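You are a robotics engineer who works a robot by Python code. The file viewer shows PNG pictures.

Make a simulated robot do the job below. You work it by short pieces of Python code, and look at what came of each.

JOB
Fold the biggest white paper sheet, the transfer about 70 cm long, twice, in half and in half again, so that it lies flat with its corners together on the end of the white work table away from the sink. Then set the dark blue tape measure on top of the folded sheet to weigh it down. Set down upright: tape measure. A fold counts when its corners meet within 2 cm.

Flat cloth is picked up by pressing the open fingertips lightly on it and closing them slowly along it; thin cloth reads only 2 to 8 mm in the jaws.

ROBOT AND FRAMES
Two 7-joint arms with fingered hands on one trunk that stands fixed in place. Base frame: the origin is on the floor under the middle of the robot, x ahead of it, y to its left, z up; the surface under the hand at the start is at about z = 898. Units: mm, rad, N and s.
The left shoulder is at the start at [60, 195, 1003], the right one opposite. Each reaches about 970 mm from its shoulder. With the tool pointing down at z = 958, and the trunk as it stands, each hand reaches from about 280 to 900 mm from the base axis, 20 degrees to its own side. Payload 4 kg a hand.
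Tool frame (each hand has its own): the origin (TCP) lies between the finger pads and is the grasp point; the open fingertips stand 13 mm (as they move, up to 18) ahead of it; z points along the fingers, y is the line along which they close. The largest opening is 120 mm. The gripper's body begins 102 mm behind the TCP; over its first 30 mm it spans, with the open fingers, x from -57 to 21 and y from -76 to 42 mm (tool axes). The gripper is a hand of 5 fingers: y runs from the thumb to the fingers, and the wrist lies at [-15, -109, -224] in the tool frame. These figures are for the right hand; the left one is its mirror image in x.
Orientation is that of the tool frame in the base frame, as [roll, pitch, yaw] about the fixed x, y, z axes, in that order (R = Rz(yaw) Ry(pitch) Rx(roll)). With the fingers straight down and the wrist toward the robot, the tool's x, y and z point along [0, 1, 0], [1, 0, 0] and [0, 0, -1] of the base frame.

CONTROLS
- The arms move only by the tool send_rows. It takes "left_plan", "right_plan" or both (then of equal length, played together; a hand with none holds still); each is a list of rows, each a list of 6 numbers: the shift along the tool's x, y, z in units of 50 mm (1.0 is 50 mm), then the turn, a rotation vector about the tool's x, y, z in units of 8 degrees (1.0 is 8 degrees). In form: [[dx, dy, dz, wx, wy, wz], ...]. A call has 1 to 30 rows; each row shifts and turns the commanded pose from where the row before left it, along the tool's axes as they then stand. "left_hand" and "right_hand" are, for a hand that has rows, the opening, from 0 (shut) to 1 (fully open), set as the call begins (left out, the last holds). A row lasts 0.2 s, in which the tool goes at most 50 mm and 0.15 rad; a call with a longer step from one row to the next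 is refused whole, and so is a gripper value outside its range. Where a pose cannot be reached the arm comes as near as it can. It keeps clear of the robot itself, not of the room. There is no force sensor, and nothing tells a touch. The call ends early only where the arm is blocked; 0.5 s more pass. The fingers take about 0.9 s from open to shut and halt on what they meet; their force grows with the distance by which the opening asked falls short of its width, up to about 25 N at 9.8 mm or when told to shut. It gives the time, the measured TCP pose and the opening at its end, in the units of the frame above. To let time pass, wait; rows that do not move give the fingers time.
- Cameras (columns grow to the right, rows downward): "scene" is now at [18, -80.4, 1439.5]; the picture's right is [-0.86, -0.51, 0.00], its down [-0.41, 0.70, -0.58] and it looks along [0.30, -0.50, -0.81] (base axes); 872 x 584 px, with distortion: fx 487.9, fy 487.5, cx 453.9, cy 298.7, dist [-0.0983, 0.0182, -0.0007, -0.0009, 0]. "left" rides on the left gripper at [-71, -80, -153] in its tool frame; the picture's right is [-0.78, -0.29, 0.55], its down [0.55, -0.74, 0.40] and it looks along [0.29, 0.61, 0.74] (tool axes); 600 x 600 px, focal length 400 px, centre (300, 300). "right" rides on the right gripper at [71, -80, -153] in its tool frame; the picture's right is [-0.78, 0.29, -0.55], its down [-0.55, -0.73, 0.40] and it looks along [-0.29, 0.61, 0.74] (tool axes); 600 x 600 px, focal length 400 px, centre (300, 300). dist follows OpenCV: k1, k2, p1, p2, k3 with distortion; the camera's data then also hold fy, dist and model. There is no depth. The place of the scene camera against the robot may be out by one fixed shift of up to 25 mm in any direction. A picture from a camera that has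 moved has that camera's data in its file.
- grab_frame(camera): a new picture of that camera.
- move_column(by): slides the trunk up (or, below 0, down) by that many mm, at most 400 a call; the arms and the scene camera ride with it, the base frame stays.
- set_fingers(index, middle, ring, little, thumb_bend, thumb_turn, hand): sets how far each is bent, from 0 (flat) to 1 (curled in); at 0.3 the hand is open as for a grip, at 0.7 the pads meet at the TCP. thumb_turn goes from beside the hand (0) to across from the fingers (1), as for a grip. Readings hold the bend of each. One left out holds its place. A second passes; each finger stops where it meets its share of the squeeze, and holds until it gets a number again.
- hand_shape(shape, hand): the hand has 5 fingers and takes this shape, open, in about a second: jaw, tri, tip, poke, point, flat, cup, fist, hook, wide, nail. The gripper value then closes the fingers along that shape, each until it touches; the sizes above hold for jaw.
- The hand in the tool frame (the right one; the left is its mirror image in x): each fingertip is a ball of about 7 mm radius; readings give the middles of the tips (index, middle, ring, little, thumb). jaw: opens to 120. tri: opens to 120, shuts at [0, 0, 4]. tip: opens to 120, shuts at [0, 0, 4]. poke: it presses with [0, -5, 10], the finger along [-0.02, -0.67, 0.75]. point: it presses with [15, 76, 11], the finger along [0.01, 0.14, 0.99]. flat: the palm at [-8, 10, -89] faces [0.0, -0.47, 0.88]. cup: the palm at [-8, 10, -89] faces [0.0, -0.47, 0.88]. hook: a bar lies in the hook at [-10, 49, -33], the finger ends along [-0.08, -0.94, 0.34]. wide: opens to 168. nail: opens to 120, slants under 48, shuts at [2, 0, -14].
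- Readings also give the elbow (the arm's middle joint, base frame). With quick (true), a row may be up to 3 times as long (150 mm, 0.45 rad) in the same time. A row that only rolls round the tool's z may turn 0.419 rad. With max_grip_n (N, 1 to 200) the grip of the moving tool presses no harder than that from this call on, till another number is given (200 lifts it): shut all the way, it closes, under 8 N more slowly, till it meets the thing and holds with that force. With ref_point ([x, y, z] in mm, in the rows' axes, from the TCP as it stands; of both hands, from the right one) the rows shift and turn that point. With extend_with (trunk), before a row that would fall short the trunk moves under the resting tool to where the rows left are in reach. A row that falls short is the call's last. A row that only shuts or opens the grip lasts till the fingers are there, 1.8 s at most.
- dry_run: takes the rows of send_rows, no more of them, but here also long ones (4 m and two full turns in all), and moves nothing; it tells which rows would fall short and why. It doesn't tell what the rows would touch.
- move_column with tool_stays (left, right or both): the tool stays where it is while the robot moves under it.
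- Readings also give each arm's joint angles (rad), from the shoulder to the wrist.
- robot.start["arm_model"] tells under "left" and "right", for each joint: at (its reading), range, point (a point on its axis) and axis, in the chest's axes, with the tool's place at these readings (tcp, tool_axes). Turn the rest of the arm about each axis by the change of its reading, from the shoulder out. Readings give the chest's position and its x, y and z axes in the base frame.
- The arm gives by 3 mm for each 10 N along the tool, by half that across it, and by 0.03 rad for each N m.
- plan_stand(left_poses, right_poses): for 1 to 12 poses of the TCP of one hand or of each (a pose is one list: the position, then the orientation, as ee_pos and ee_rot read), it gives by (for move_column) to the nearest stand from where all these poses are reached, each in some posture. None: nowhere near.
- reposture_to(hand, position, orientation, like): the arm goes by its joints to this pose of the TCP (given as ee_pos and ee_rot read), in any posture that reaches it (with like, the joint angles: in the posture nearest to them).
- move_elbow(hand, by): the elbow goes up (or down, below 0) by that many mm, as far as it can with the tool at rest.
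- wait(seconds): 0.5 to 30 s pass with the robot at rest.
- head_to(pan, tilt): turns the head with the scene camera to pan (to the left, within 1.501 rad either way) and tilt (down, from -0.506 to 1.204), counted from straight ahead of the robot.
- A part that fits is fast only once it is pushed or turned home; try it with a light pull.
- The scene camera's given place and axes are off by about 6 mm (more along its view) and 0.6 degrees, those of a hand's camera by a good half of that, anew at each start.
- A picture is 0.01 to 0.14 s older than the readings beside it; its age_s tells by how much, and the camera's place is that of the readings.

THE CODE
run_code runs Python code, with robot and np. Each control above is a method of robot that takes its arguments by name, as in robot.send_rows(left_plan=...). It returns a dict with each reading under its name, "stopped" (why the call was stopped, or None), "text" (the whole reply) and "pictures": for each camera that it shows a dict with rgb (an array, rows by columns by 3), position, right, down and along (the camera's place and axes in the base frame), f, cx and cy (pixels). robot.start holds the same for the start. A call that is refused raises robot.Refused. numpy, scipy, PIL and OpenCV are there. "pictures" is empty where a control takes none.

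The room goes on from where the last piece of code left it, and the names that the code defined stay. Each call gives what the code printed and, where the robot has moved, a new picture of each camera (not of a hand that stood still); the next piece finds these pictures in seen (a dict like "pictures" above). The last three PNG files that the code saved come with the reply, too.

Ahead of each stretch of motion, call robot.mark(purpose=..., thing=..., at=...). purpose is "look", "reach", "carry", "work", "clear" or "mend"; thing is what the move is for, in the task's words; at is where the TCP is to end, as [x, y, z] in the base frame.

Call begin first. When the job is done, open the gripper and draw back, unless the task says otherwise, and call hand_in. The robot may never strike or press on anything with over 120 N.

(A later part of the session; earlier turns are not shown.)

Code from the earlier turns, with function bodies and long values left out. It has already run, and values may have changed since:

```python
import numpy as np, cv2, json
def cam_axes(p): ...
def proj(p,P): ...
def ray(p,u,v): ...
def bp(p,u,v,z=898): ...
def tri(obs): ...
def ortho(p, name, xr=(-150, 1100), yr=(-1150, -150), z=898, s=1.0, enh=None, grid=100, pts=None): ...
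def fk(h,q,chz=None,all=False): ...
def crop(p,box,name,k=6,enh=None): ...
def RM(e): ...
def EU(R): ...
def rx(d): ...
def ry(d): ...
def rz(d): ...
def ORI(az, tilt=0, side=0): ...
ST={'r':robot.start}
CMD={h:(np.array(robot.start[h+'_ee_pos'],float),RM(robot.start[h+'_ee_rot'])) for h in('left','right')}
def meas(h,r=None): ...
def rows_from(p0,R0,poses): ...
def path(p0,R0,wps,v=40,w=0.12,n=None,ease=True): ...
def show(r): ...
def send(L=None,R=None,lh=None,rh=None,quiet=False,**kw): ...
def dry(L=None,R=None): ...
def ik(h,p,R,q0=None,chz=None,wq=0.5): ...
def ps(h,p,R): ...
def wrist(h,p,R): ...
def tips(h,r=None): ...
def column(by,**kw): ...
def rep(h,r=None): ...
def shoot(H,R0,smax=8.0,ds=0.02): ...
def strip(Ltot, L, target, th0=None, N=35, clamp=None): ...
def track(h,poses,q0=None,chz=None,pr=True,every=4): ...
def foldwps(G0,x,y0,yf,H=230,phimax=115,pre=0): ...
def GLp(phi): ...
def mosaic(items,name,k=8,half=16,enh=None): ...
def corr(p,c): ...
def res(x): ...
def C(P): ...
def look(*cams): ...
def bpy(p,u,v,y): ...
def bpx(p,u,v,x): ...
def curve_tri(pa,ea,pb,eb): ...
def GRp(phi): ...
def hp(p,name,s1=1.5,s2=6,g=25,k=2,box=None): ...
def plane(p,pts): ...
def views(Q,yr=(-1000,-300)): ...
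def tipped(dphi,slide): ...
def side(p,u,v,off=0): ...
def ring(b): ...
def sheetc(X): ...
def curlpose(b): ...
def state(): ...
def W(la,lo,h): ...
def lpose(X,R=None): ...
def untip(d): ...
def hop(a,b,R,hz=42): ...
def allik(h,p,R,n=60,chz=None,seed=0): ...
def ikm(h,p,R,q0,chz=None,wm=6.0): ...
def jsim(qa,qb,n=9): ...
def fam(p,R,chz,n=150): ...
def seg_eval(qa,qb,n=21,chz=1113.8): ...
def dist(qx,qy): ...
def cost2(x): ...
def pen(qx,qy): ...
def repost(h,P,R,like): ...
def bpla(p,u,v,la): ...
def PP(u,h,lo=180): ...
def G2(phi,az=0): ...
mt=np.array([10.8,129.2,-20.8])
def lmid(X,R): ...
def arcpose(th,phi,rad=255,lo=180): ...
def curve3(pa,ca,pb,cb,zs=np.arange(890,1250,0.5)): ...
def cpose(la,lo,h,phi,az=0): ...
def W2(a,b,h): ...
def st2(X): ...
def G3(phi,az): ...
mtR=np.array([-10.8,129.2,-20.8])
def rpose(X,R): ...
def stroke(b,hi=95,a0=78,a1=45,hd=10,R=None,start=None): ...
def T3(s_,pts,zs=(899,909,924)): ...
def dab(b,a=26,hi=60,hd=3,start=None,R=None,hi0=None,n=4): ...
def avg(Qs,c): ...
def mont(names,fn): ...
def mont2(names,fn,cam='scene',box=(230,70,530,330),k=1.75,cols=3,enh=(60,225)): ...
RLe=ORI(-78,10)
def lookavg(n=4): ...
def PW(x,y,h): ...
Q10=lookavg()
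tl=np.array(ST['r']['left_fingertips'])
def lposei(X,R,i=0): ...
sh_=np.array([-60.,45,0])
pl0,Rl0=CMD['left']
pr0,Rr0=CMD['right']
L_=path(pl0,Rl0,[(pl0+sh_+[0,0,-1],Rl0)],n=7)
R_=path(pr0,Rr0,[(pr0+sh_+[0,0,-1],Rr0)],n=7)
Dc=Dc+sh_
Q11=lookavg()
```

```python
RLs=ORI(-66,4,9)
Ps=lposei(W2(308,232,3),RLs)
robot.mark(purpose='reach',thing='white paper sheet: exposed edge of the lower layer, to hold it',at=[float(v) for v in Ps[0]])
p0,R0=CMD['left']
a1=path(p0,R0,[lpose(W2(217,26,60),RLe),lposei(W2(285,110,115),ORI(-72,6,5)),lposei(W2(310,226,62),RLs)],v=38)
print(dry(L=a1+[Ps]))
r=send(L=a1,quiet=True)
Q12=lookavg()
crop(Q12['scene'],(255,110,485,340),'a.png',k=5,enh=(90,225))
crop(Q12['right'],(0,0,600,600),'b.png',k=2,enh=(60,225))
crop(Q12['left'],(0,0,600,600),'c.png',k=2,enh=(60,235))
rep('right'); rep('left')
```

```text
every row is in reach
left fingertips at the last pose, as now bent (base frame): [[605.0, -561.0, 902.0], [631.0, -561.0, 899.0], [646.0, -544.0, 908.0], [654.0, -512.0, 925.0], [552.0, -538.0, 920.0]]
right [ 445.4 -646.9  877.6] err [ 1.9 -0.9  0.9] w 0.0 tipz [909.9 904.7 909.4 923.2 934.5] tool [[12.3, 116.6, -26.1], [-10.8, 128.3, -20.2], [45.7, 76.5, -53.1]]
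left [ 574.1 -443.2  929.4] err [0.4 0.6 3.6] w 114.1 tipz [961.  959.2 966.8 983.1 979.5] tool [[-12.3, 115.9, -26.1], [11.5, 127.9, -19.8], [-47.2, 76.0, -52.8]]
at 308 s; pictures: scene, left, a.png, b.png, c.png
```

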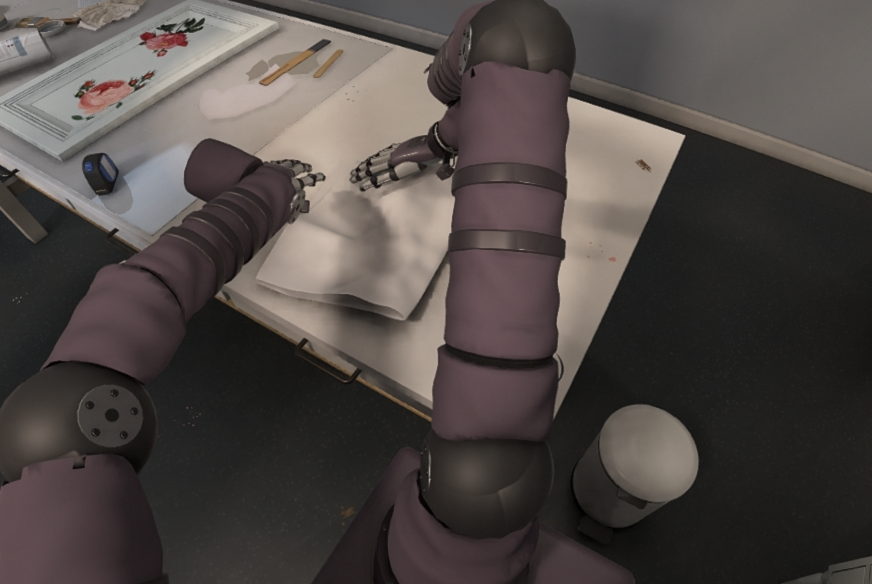

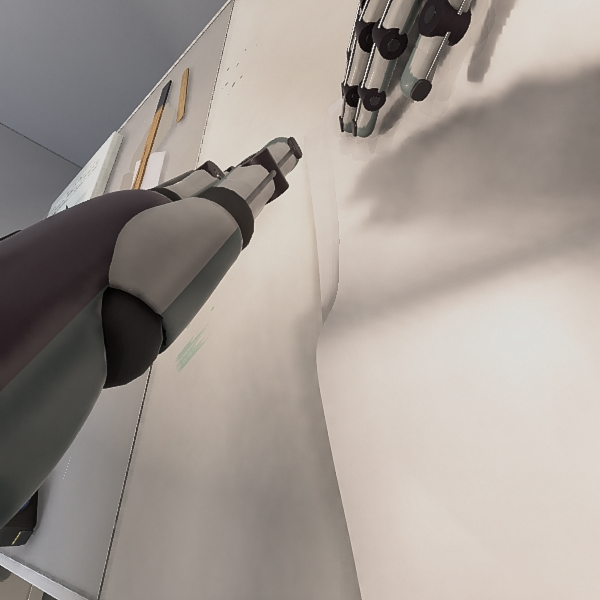

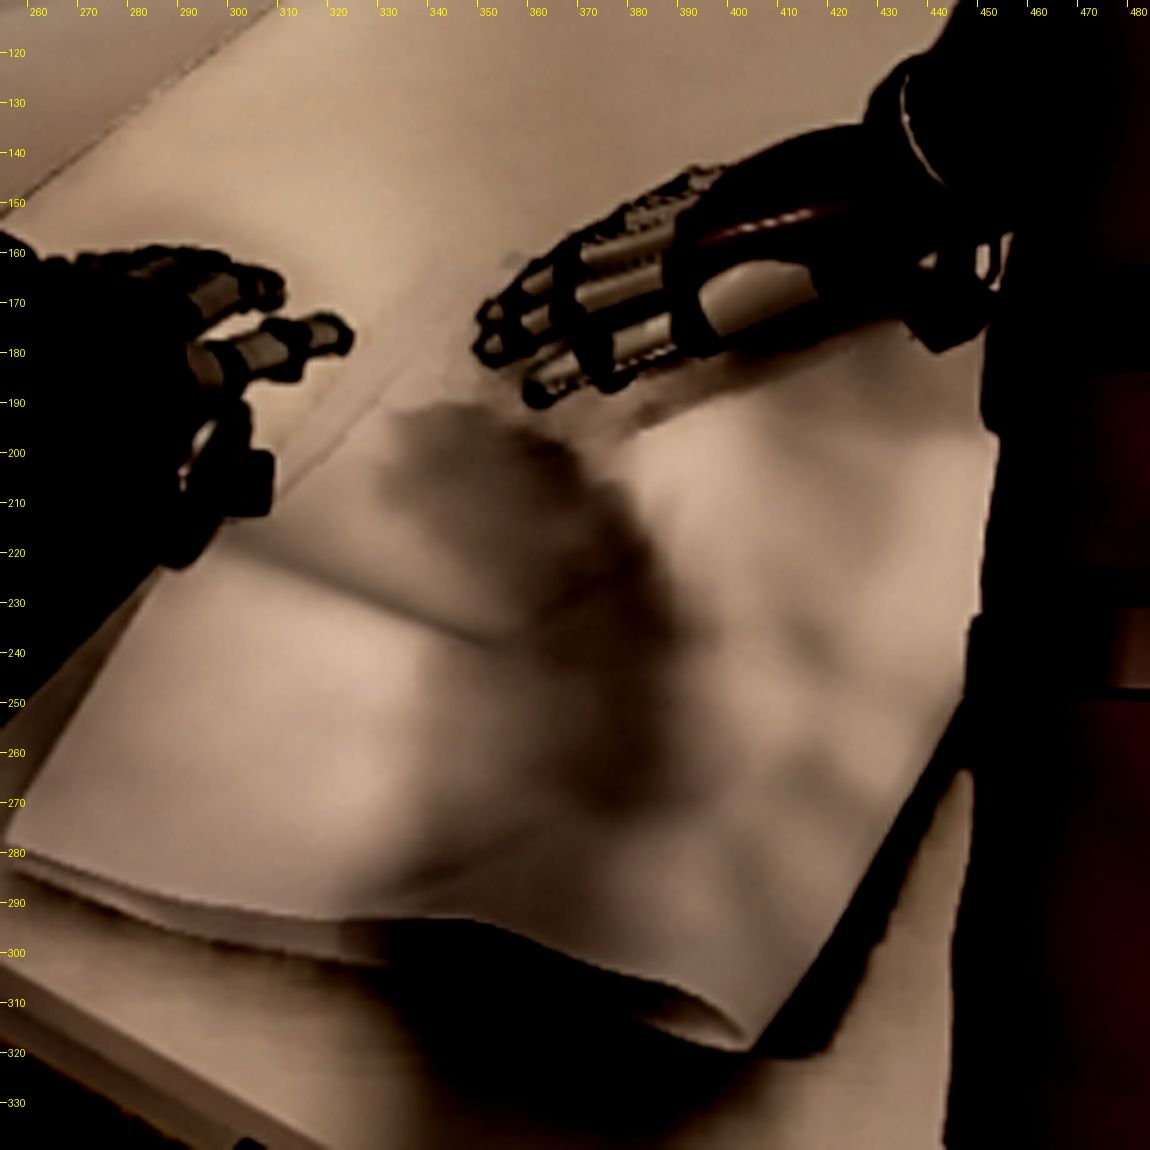

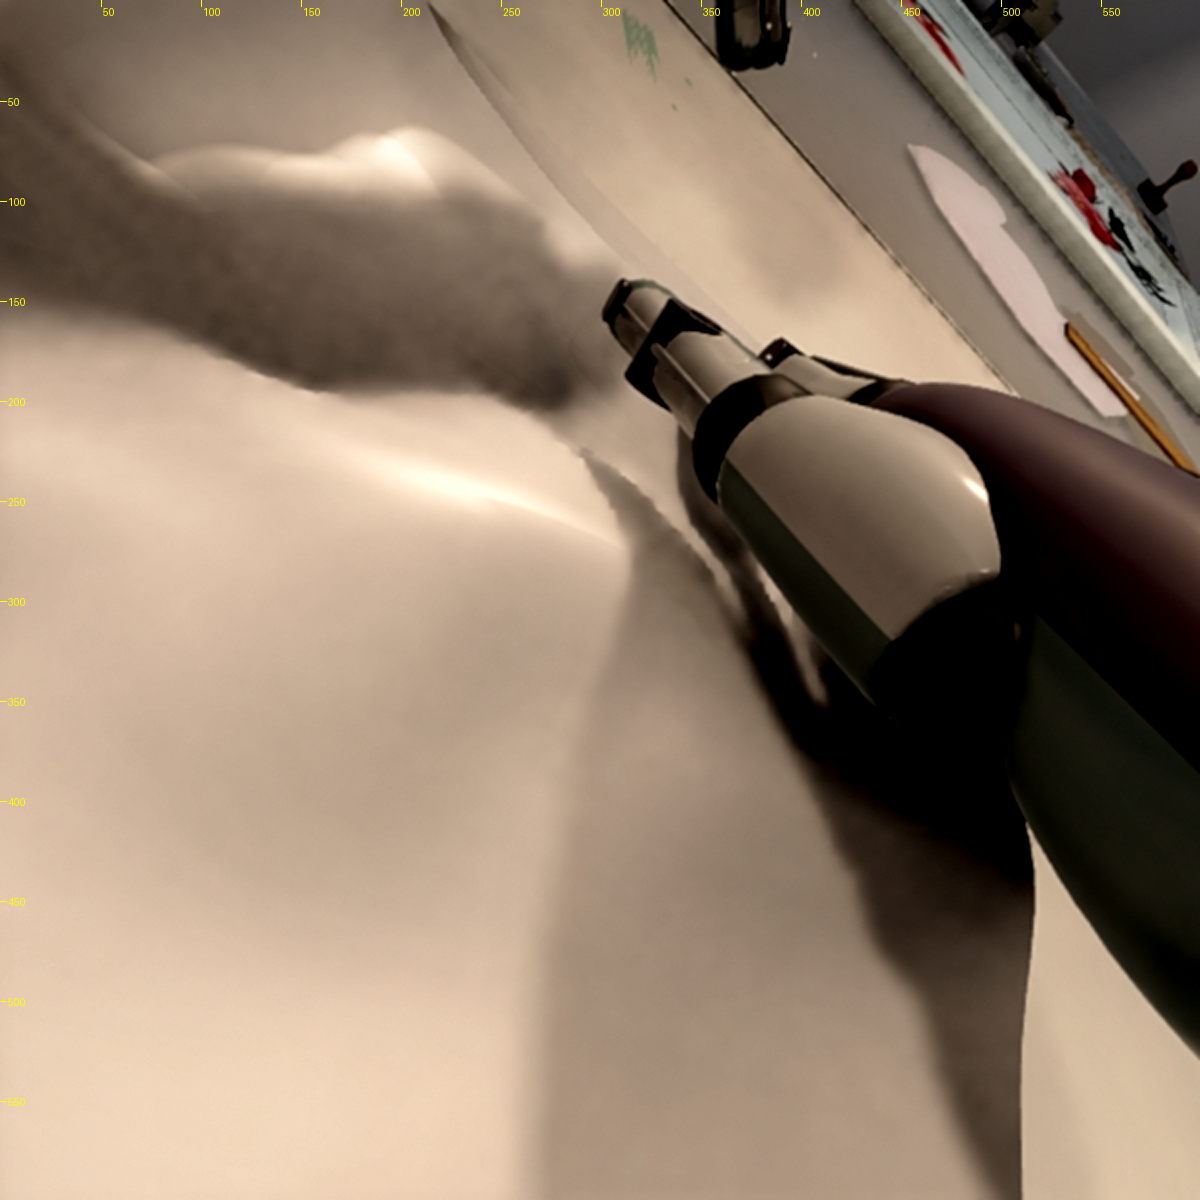

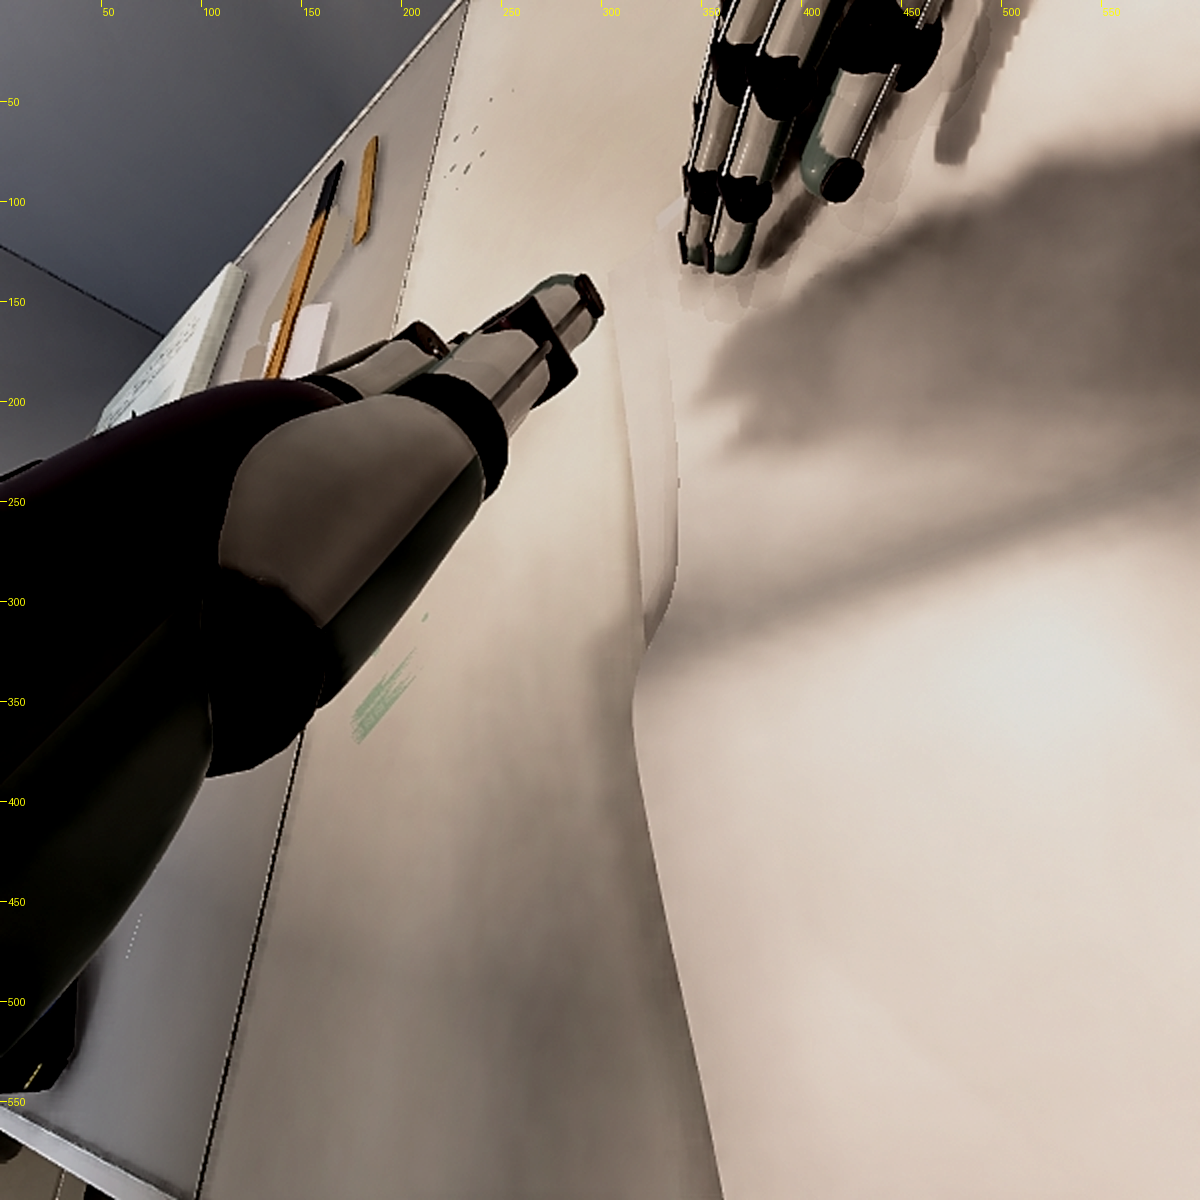

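```python
Q12=lookavg(6)
crop(Q12['left'],(285,85,375,175),'a.png',k=12,enh=(175,220))
crop(Q12['scene'],(325,150,370,195),'b.png',k=22,enh=(160,205))
T3(Q12['left'],[('T1c',(303,136)),('B1c',(328,108)),('T1e',(311,200)),('T1e',(316,250)),('B2e',(335,190)),('B2e',(338,250))],zs=(900,902,904,907))
print(st2(np.array(Q12['left']['position'])))
```

```text
T1c (303, 136) [[310.6, 335.1, 1.0], [309.1, 331.5, 3.0], [307.6, 328.0, 5.0], [305.4, 322.7, 8.0]]
B1c (328, 108) [[282.7, 342.5, 1.0], [281.5, 338.9, 3.0], [280.4, 335.3, 5.0], [278.6, 329.9, 8.0]]
T1e (311, 200) [[310.3, 259.8, 1.0], [308.9, 257.2, 3.0], [307.4, 254.6, 5.0], [305.1, 250.6, 8.0]]
T1e (316, 250) [[311.2, 213.4, 1.0], [309.7, 211.4, 3.0], [308.2, 209.3, 5.0], [306.0, 206.2, 8.0]]
B2e (335, 190) [[289.0, 252.9, 1.0], [287.8, 250.4, 3.0], [286.6, 247.9, 5.0], [284.7, 244.1, 8.0]]
B2e (338, 250) [[294.2, 202.9, 1.0], [292.9, 200.9, 3.0], [291.6, 199.0, 5.0], [289.7, 196.1, 8.0]]
[187.8  43.3 166.7]
at 308 s; pictures: a.png, b.png
```

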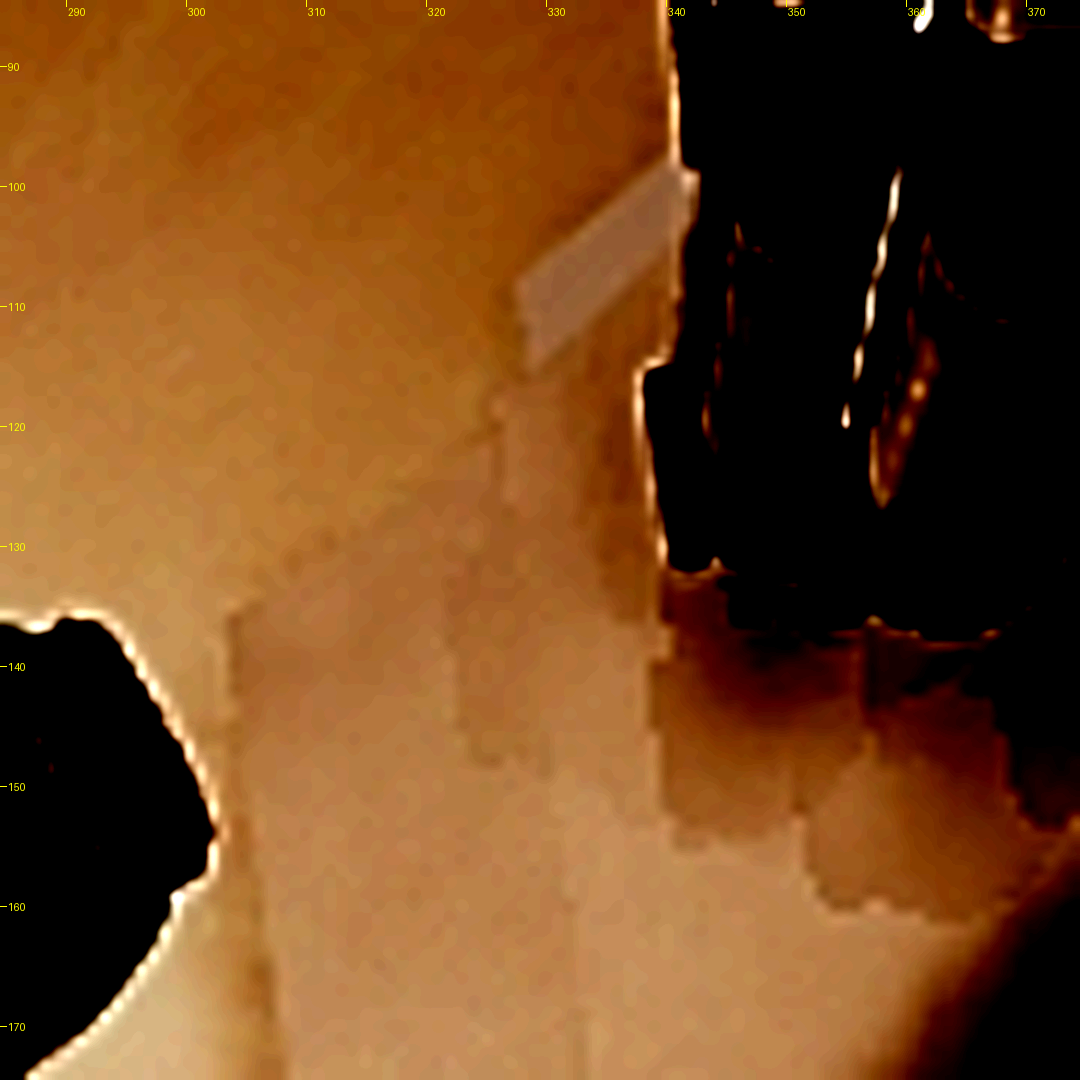

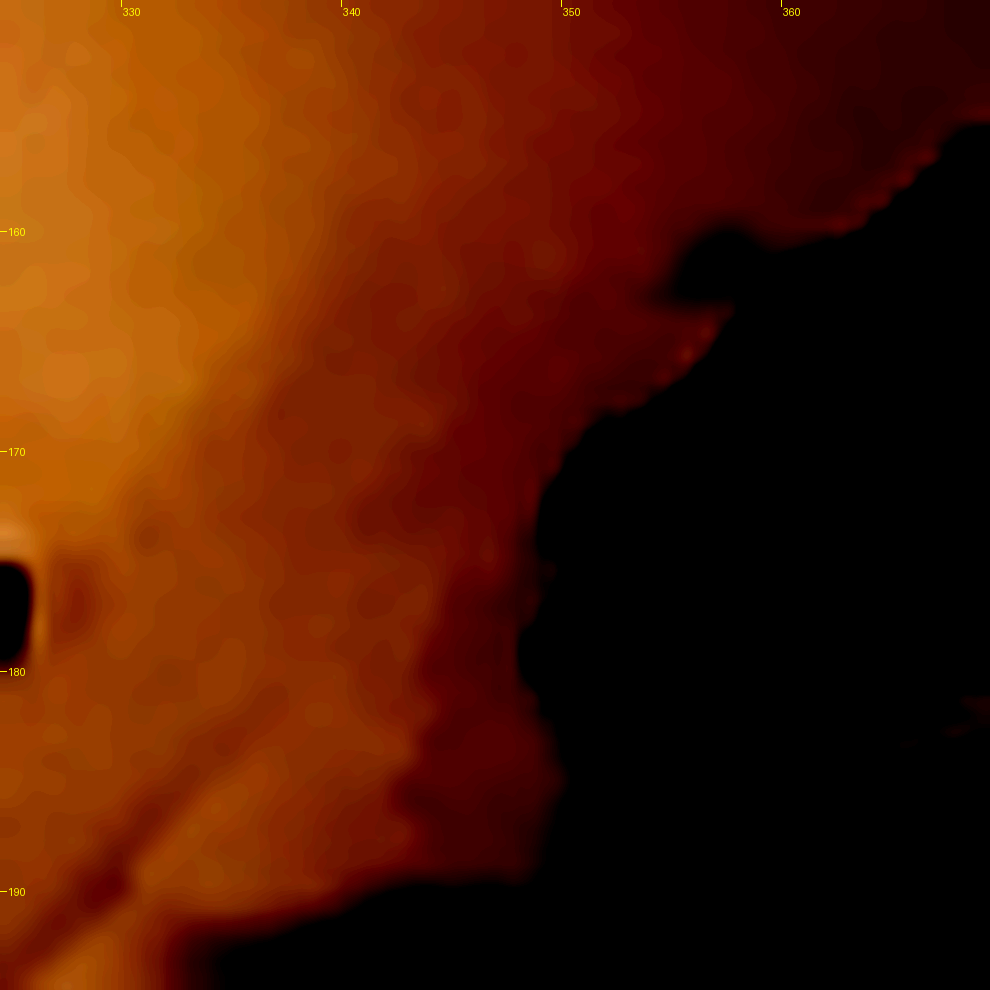

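```python
T3(Q12['left'],[('T1c',(303.5,135.5)),('T1far',(314,127.5)),('T1far',(325,120)),('B1c',(327.5,108)),('B1far',(340,98)),('B1e',(328.7,115)),('B2c',(325.5,118)),('B2far',(340,106))],zs=(900,902,904,906))
T3(Q12['scene'],[('B1c',(357,160)),('T1c',(343,158)),('B',(256,278)),('A',(256,284)),('K',(404,319))],zs=(900,904,909,919,929))
crop(Q12['left'],(290,170,400,400),'a.png',k=5,enh=(140,220))
```

```text
T1c (303.5, 135.5) [[310.0, 335.2, 1.0], [308.6, 331.7, 3.0], [307.1, 328.1, 5.0], [305.6, 324.6, 7.0]]
T1far (314, 127.5) [[298.6, 333.9, 1.0], [297.2, 330.3, 3.0], [295.9, 326.8, 5.0], [294.5, 323.4, 7.0]]
T1far (325, 120) [[287.3, 331.6, 1.0], [286.1, 328.0, 3.0], [284.9, 324.6, 5.0], [283.7, 321.1, 7.0]]
B1c (327.5, 108) [[283.1, 343.0, 1.0], [282.0, 339.3, 3.0], [280.8, 335.8, 5.0], [279.6, 332.2, 7.0]]
B1far (340, 98) [[270.5, 341.9, 1.0], [269.5, 338.3, 3.0], [268.5, 334.7, 5.0], [267.5, 331.0, 7.0]]
B1e (328.7, 115) [[283.2, 333.7, 1.0], [282.1, 330.2, 3.0], [280.8, 326.6, 5.0], [279.7, 323.1, 7.0]]
B2c (325.5, 118) [[286.5, 333.3, 1.0], [285.3, 329.9, 3.0], [284.1, 326.4, 5.0], [283.0, 322.8, 7.0]]
B2far (340, 106) [[272.0, 332.7, 1.0], [271.0, 329.3, 3.0], [270.0, 325.8, 5.0], [268.9, 322.3, 7.0]]
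B1c (357, 160) [[281.4, 342.6, 1.0], [278.6, 338.2, 5.0], [274.9, 332.8, 10.0], [267.8, 322.0, 20.0], [260.6, 311.3, 30.0]]
T1c (343, 158) [[311.8, 338.6, 1.0], [308.8, 334.4, 5.0], [304.9, 329.0, 10.0], [297.3, 318.3, 20.0], [289.6, 307.4, 30.0]]
B (256, 278) [[302.6, 7.1, 1.0], [299.7, 4.8, 5.0], [295.9, 2.0, 10.0], [288.3, -3.5, 20.0], [280.9, -9.1, 30.0]]
A (256, 284) [[295.3, -3.8, 1.0], [292.4, -6.0, 5.0], [288.8, -8.7, 10.0], [281.3, -14.1, 20.0], [274.0, -19.5, 30.0]]
K (404, 319) [[35.2, 18.6, 1.0], [33.8, 16.3, 5.0], [32.1, 13.5, 10.0], [28.8, 7.7, 20.0], [25.5, 2.0, 30.0]]
at 308 s; pictures: a.png
```

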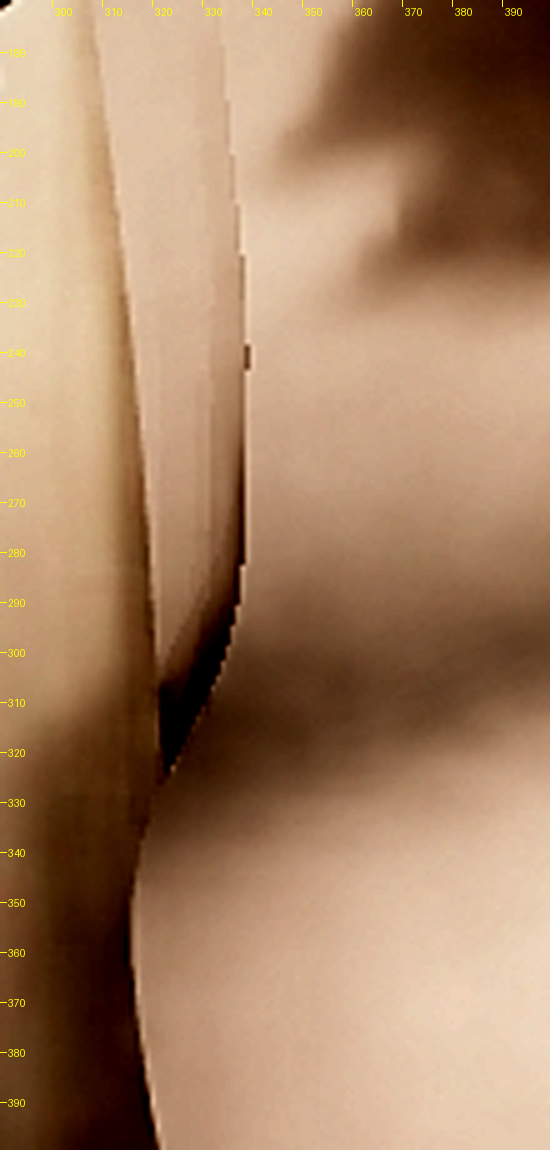

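```python
RLa=ORI(-72,6); RLb=ORI(-56,8)
XL=W2(222,38,8); XR=CMD['right'][0]+CMD['right'][1]@mtR
c0=W2(158,172,0); c1=np.array([462.,-535,899]); dth=-103.
def rigid(s): 
    Rm=rz(dth*s); c=c0+(c1-c0)*s+np.array([0,-25,0])*np.sin(np.pi*s)
    return lambda X: c+Rm@(X-c0)
N=16; ss=(1-np.cos(np.pi*np.arange(1,N+1)/N))/2*0.5+0.5*np.arange(1,N+1)/N
L2=[lpose(rigid(s)(XL),ORI(-72+16*s,6+2*s)) for s in ss]
R2=[rpose(rigid(s)(XR),ORI(10-10*s,2)) for s in ss]
p0,R0=CMD['left']
L1=path(p0,R0,[lpose(W2(265,120,85),ORI(-70,5,4)),lpose(W2(224,44,55),RLa)],v=40)
L1+=path(*L1[-1],[lpose(XL,RLa)],n=4)
print(len(L1),rigid(1)(XL),rigid(1)(XR))
for nm,X in [('K',W2(26,3,0)),('F',W2(10,335,0)),('D',W2(310,335,0)),('A',W2(295,-4,0))]: print(nm,[rigid(s)(X)[:2].round().tolist() for s in (0,.25,.5,.75,1)])
print(dry(L=L1+L2,R=[CMD['right']]*len(L1)+R2))
```

```text
11 [ 592.46685646 -605.92530836  907.        ] [ 331.67603275 -633.31410662  902.        ]
K [[287.0, -386.0], [369.0, -350.0], [467.0, -343.0], [563.0, -364.0], [638.0, -412.0]]
F [[329.0, -716.0], [264.0, -665.0], [235.0, -581.0], [251.0, -478.0], [307.0, -379.0]]
D [[625.0, -664.0], [553.0, -747.0], [460.0, -780.0], [367.0, -754.0], [291.0, -678.0]]
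A [[551.0, -332.0], [630.0, -416.0], [674.0, -516.0], [673.0, -610.0], [631.0, -681.0]]
every row is in reach
left fingertips at the last pose, as now bent (base frame): [[565.0, -607.0, 910.0], [592.0, -604.0, 906.0], [605.0, -584.0, 909.0], [609.0, -549.0, 921.0], [512.0, -590.0, 931.0]]
right fingertips at the last pose, as now bent (base frame): [[319.0, -611.0, 907.0], [331.0, -634.0, 902.0], [322.0, -657.0, 907.0], [296.0, -679.0, 921.0], [278.0, -577.0, 933.0]]
at 308 s; pictures: scene
```

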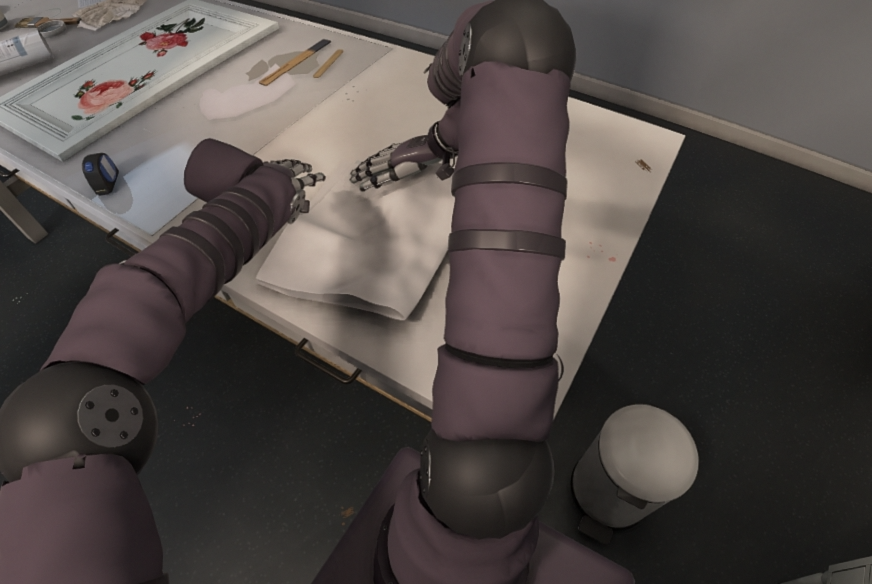

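```python
robot.mark(purpose='reach',thing='white paper sheet: near open corner',at=[float(v) for v in L1[-1][0]])
r=send(L=L1,quiet=True); rep('left')
robot.mark(purpose='carry',thing='white paper sheet: turn the folded sheet a quarter turn on the table',at=[float(v) for v in R2[-1][0]])
r=send(L=L2,R=R2,quiet=True)
Q13=lookavg()
crop(Q13['scene'],(235,110,485,340),'a.png',k=5,enh=(90,225))
crop(Q13['right'],(0,0,600,600),'b.png',k=2,enh=(60,225))
rep('right'); rep('left')
```

```text
left [ 436.3 -270.5  871.5] err [-0.8 -0.9  2.2] w 114.1 tipz [909.7 906.1 909.  921.  931.9] tool [[-12.3, 115.9, -26.1], [10.8, 130.3, -20.8], [-47.2, 76.0, -52.8]]
right [ 204.7 -623.5  878.7] err [ 1.4 -1.   2. ] w 114.1 tipz [911.2 906.2 910.6 924.4 935.9] tool [[12.3, 116.6, -26.1], [-10.0, 129.0, -20.3], [45.7, 76.5, -53.1]]
left [ 515.3 -508.4  870.9] err [ 1.7 -0.1  6. ] w 114.1 tipz [915.1 909.3 913.4 924.  934.8] tool [[-11.5, 117.2, -27.0], [10.7, 128.8, -19.4], [-44.9, 77.5, -52.9]]
at 315 s; pictures: scene, right, left, a.png, b.png
```

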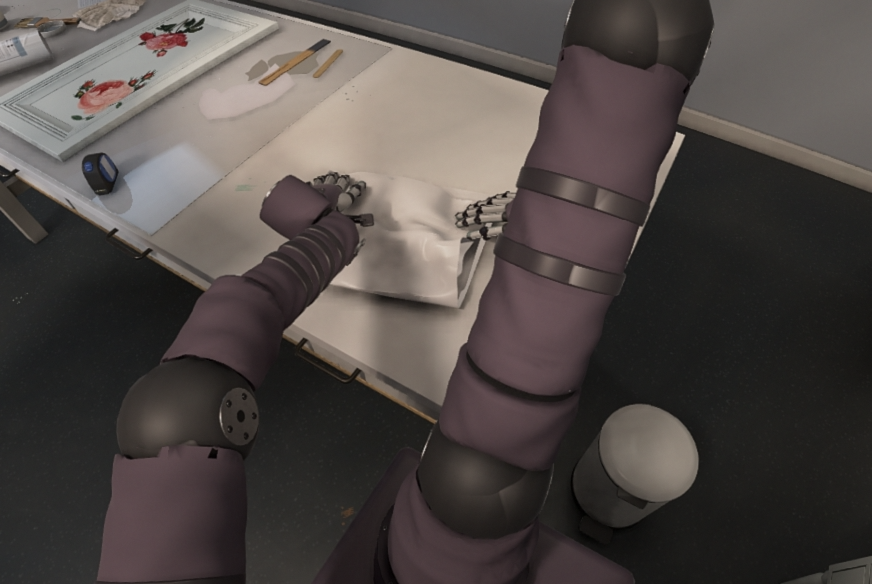

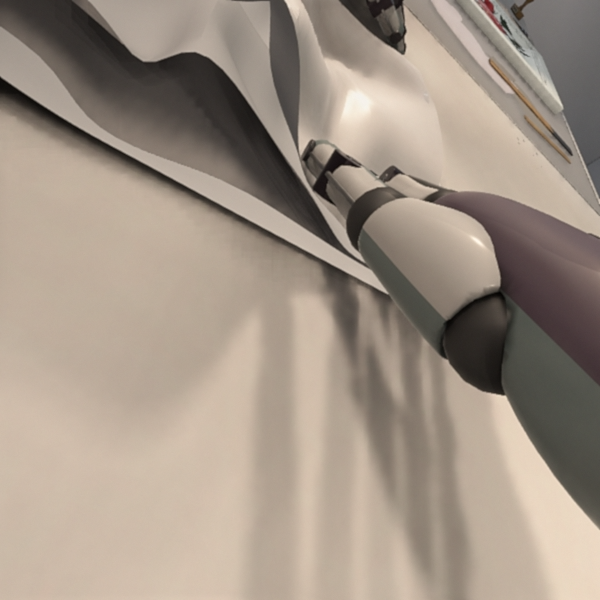

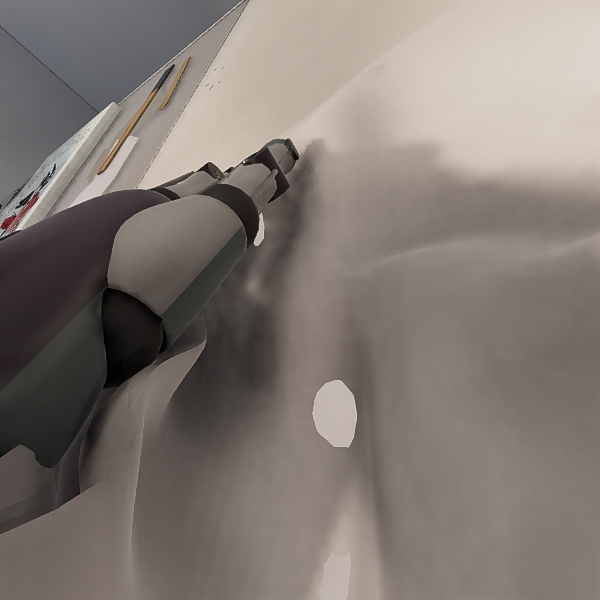

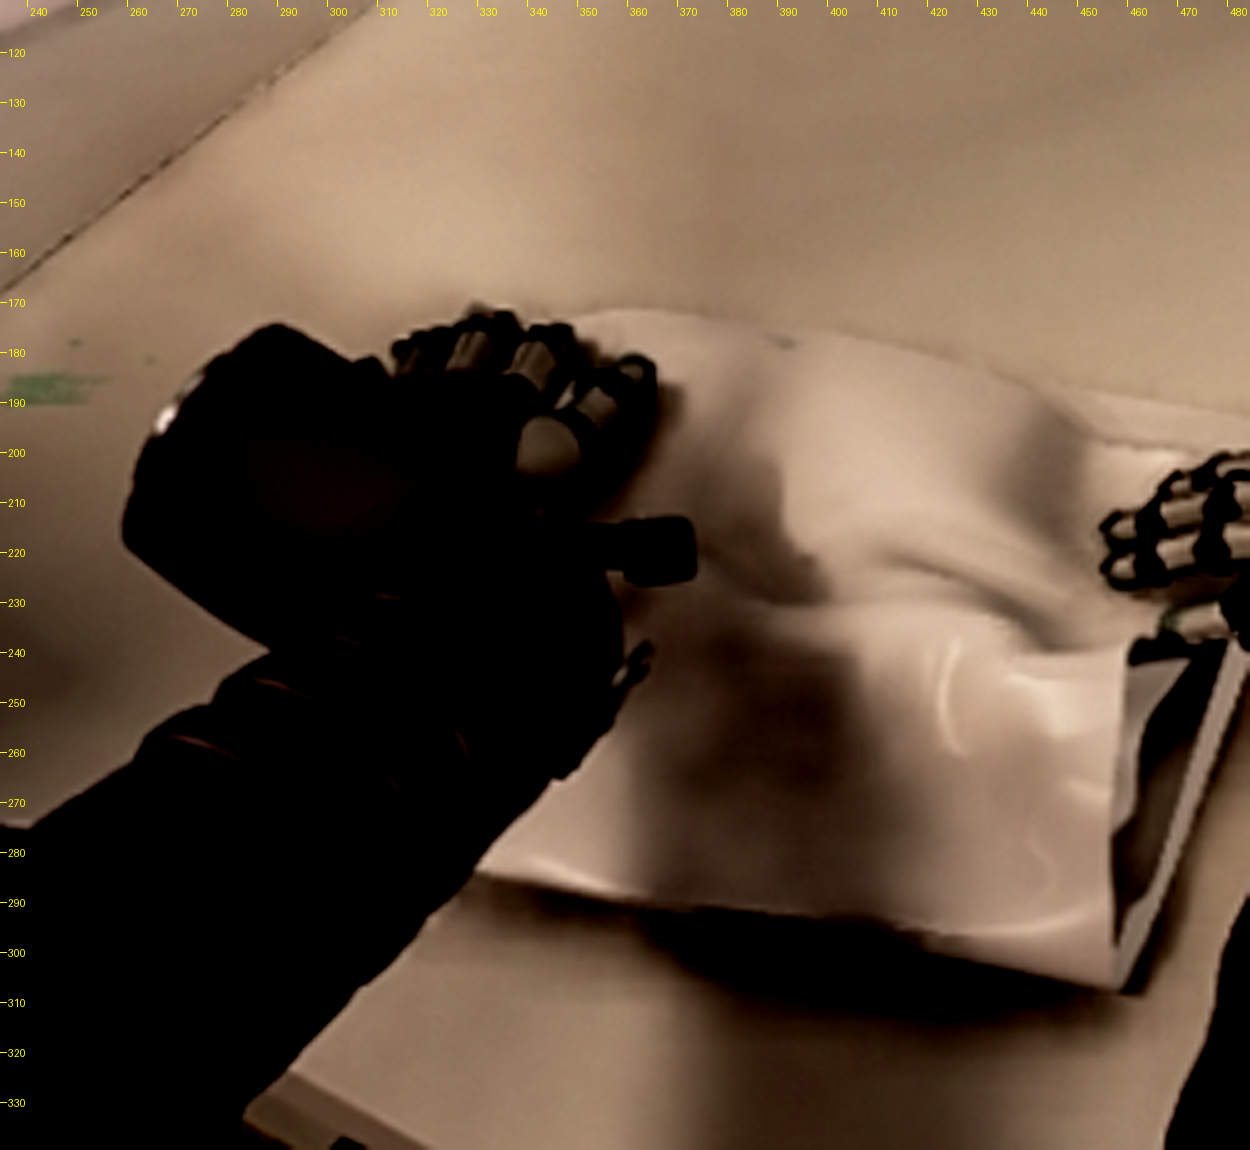

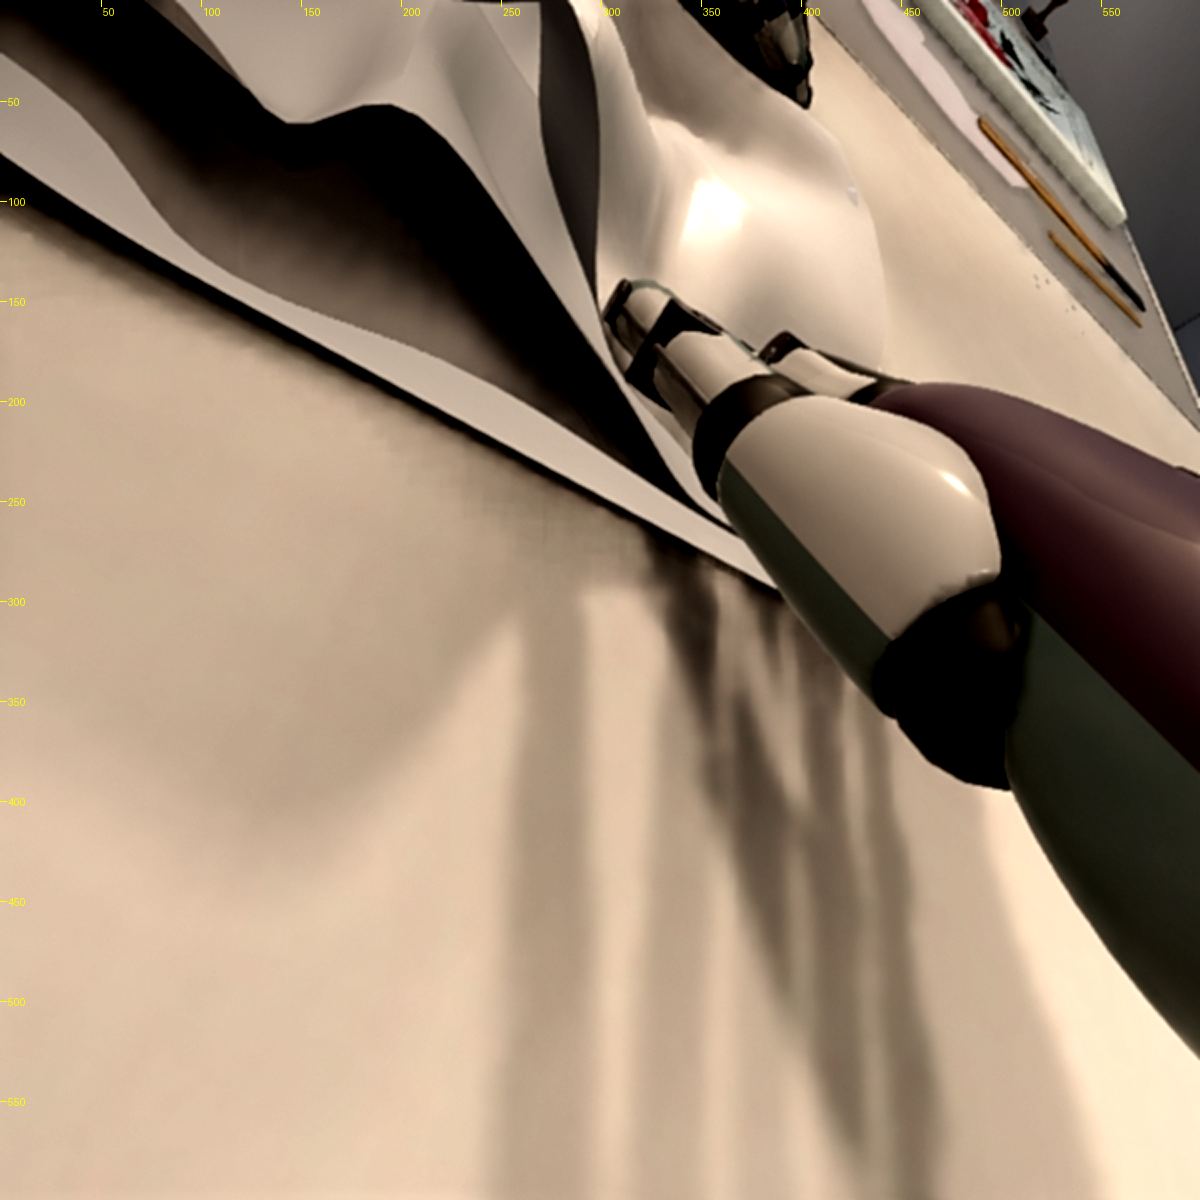

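```python
RLn=ORI(-88,0)
Pn=lpose(PW(520,-370,150),RLn)
robot.mark(purpose='reach',thing='white paper sheet: second crease',at=[float(v) for v in Pn[0]])
p0,R0=CMD['left']; X0=p0+R0@mt
a1=path(p0,R0,[lpose(X0+[3,0,90],R0),lpose(PW(570,-520,165),ORI(-68,4)),Pn],v=38)
print(dry(L=a1))
r=send(L=a1,quiet=True)
Q14=lookavg()
crop(Q14['scene'],(260,120,510,350),'a.png',k=5,enh=(70,225))
crop(Q14['right'],(0,0,600,600),'b.png',k=2,enh=(30,225))
crop(Q14['left'],(0,0,600,600),'c.png',k=2,enh=(60,225))
rep('right'); rep('left')
```

```text
every row is in reach
left fingertips at the last pose, as now bent (base frame): [[496.0, -358.0, 1054.0], [520.0, -369.0, 1049.0], [542.0, -358.0, 1053.0], [563.0, -332.0, 1067.0], [461.0, -318.0, 1081.0]]
right [ 204.5 -622.1  878.7] err [1.2 0.4 2. ] w 0.2 tipz [911.5 905.7 911.1 924.9 935.9] tool [[12.3, 116.6, -26.1], [-10.6, 128.2, -19.5], [45.7, 76.5, -53.1]]
left [ 502.4 -238.8 1028.3] err [-2.3  2.5  3.6] w 114.1 tipz [1053.9 1048.7 1054.  1068.  1081. ] tool [[-11.8, 117.1, -25.5], [11.9, 127.9, -20.3], [-46.3, 75.7, -52.7]]
at 318 s; pictures: scene, right, left, a.png, b.png, c.png
```

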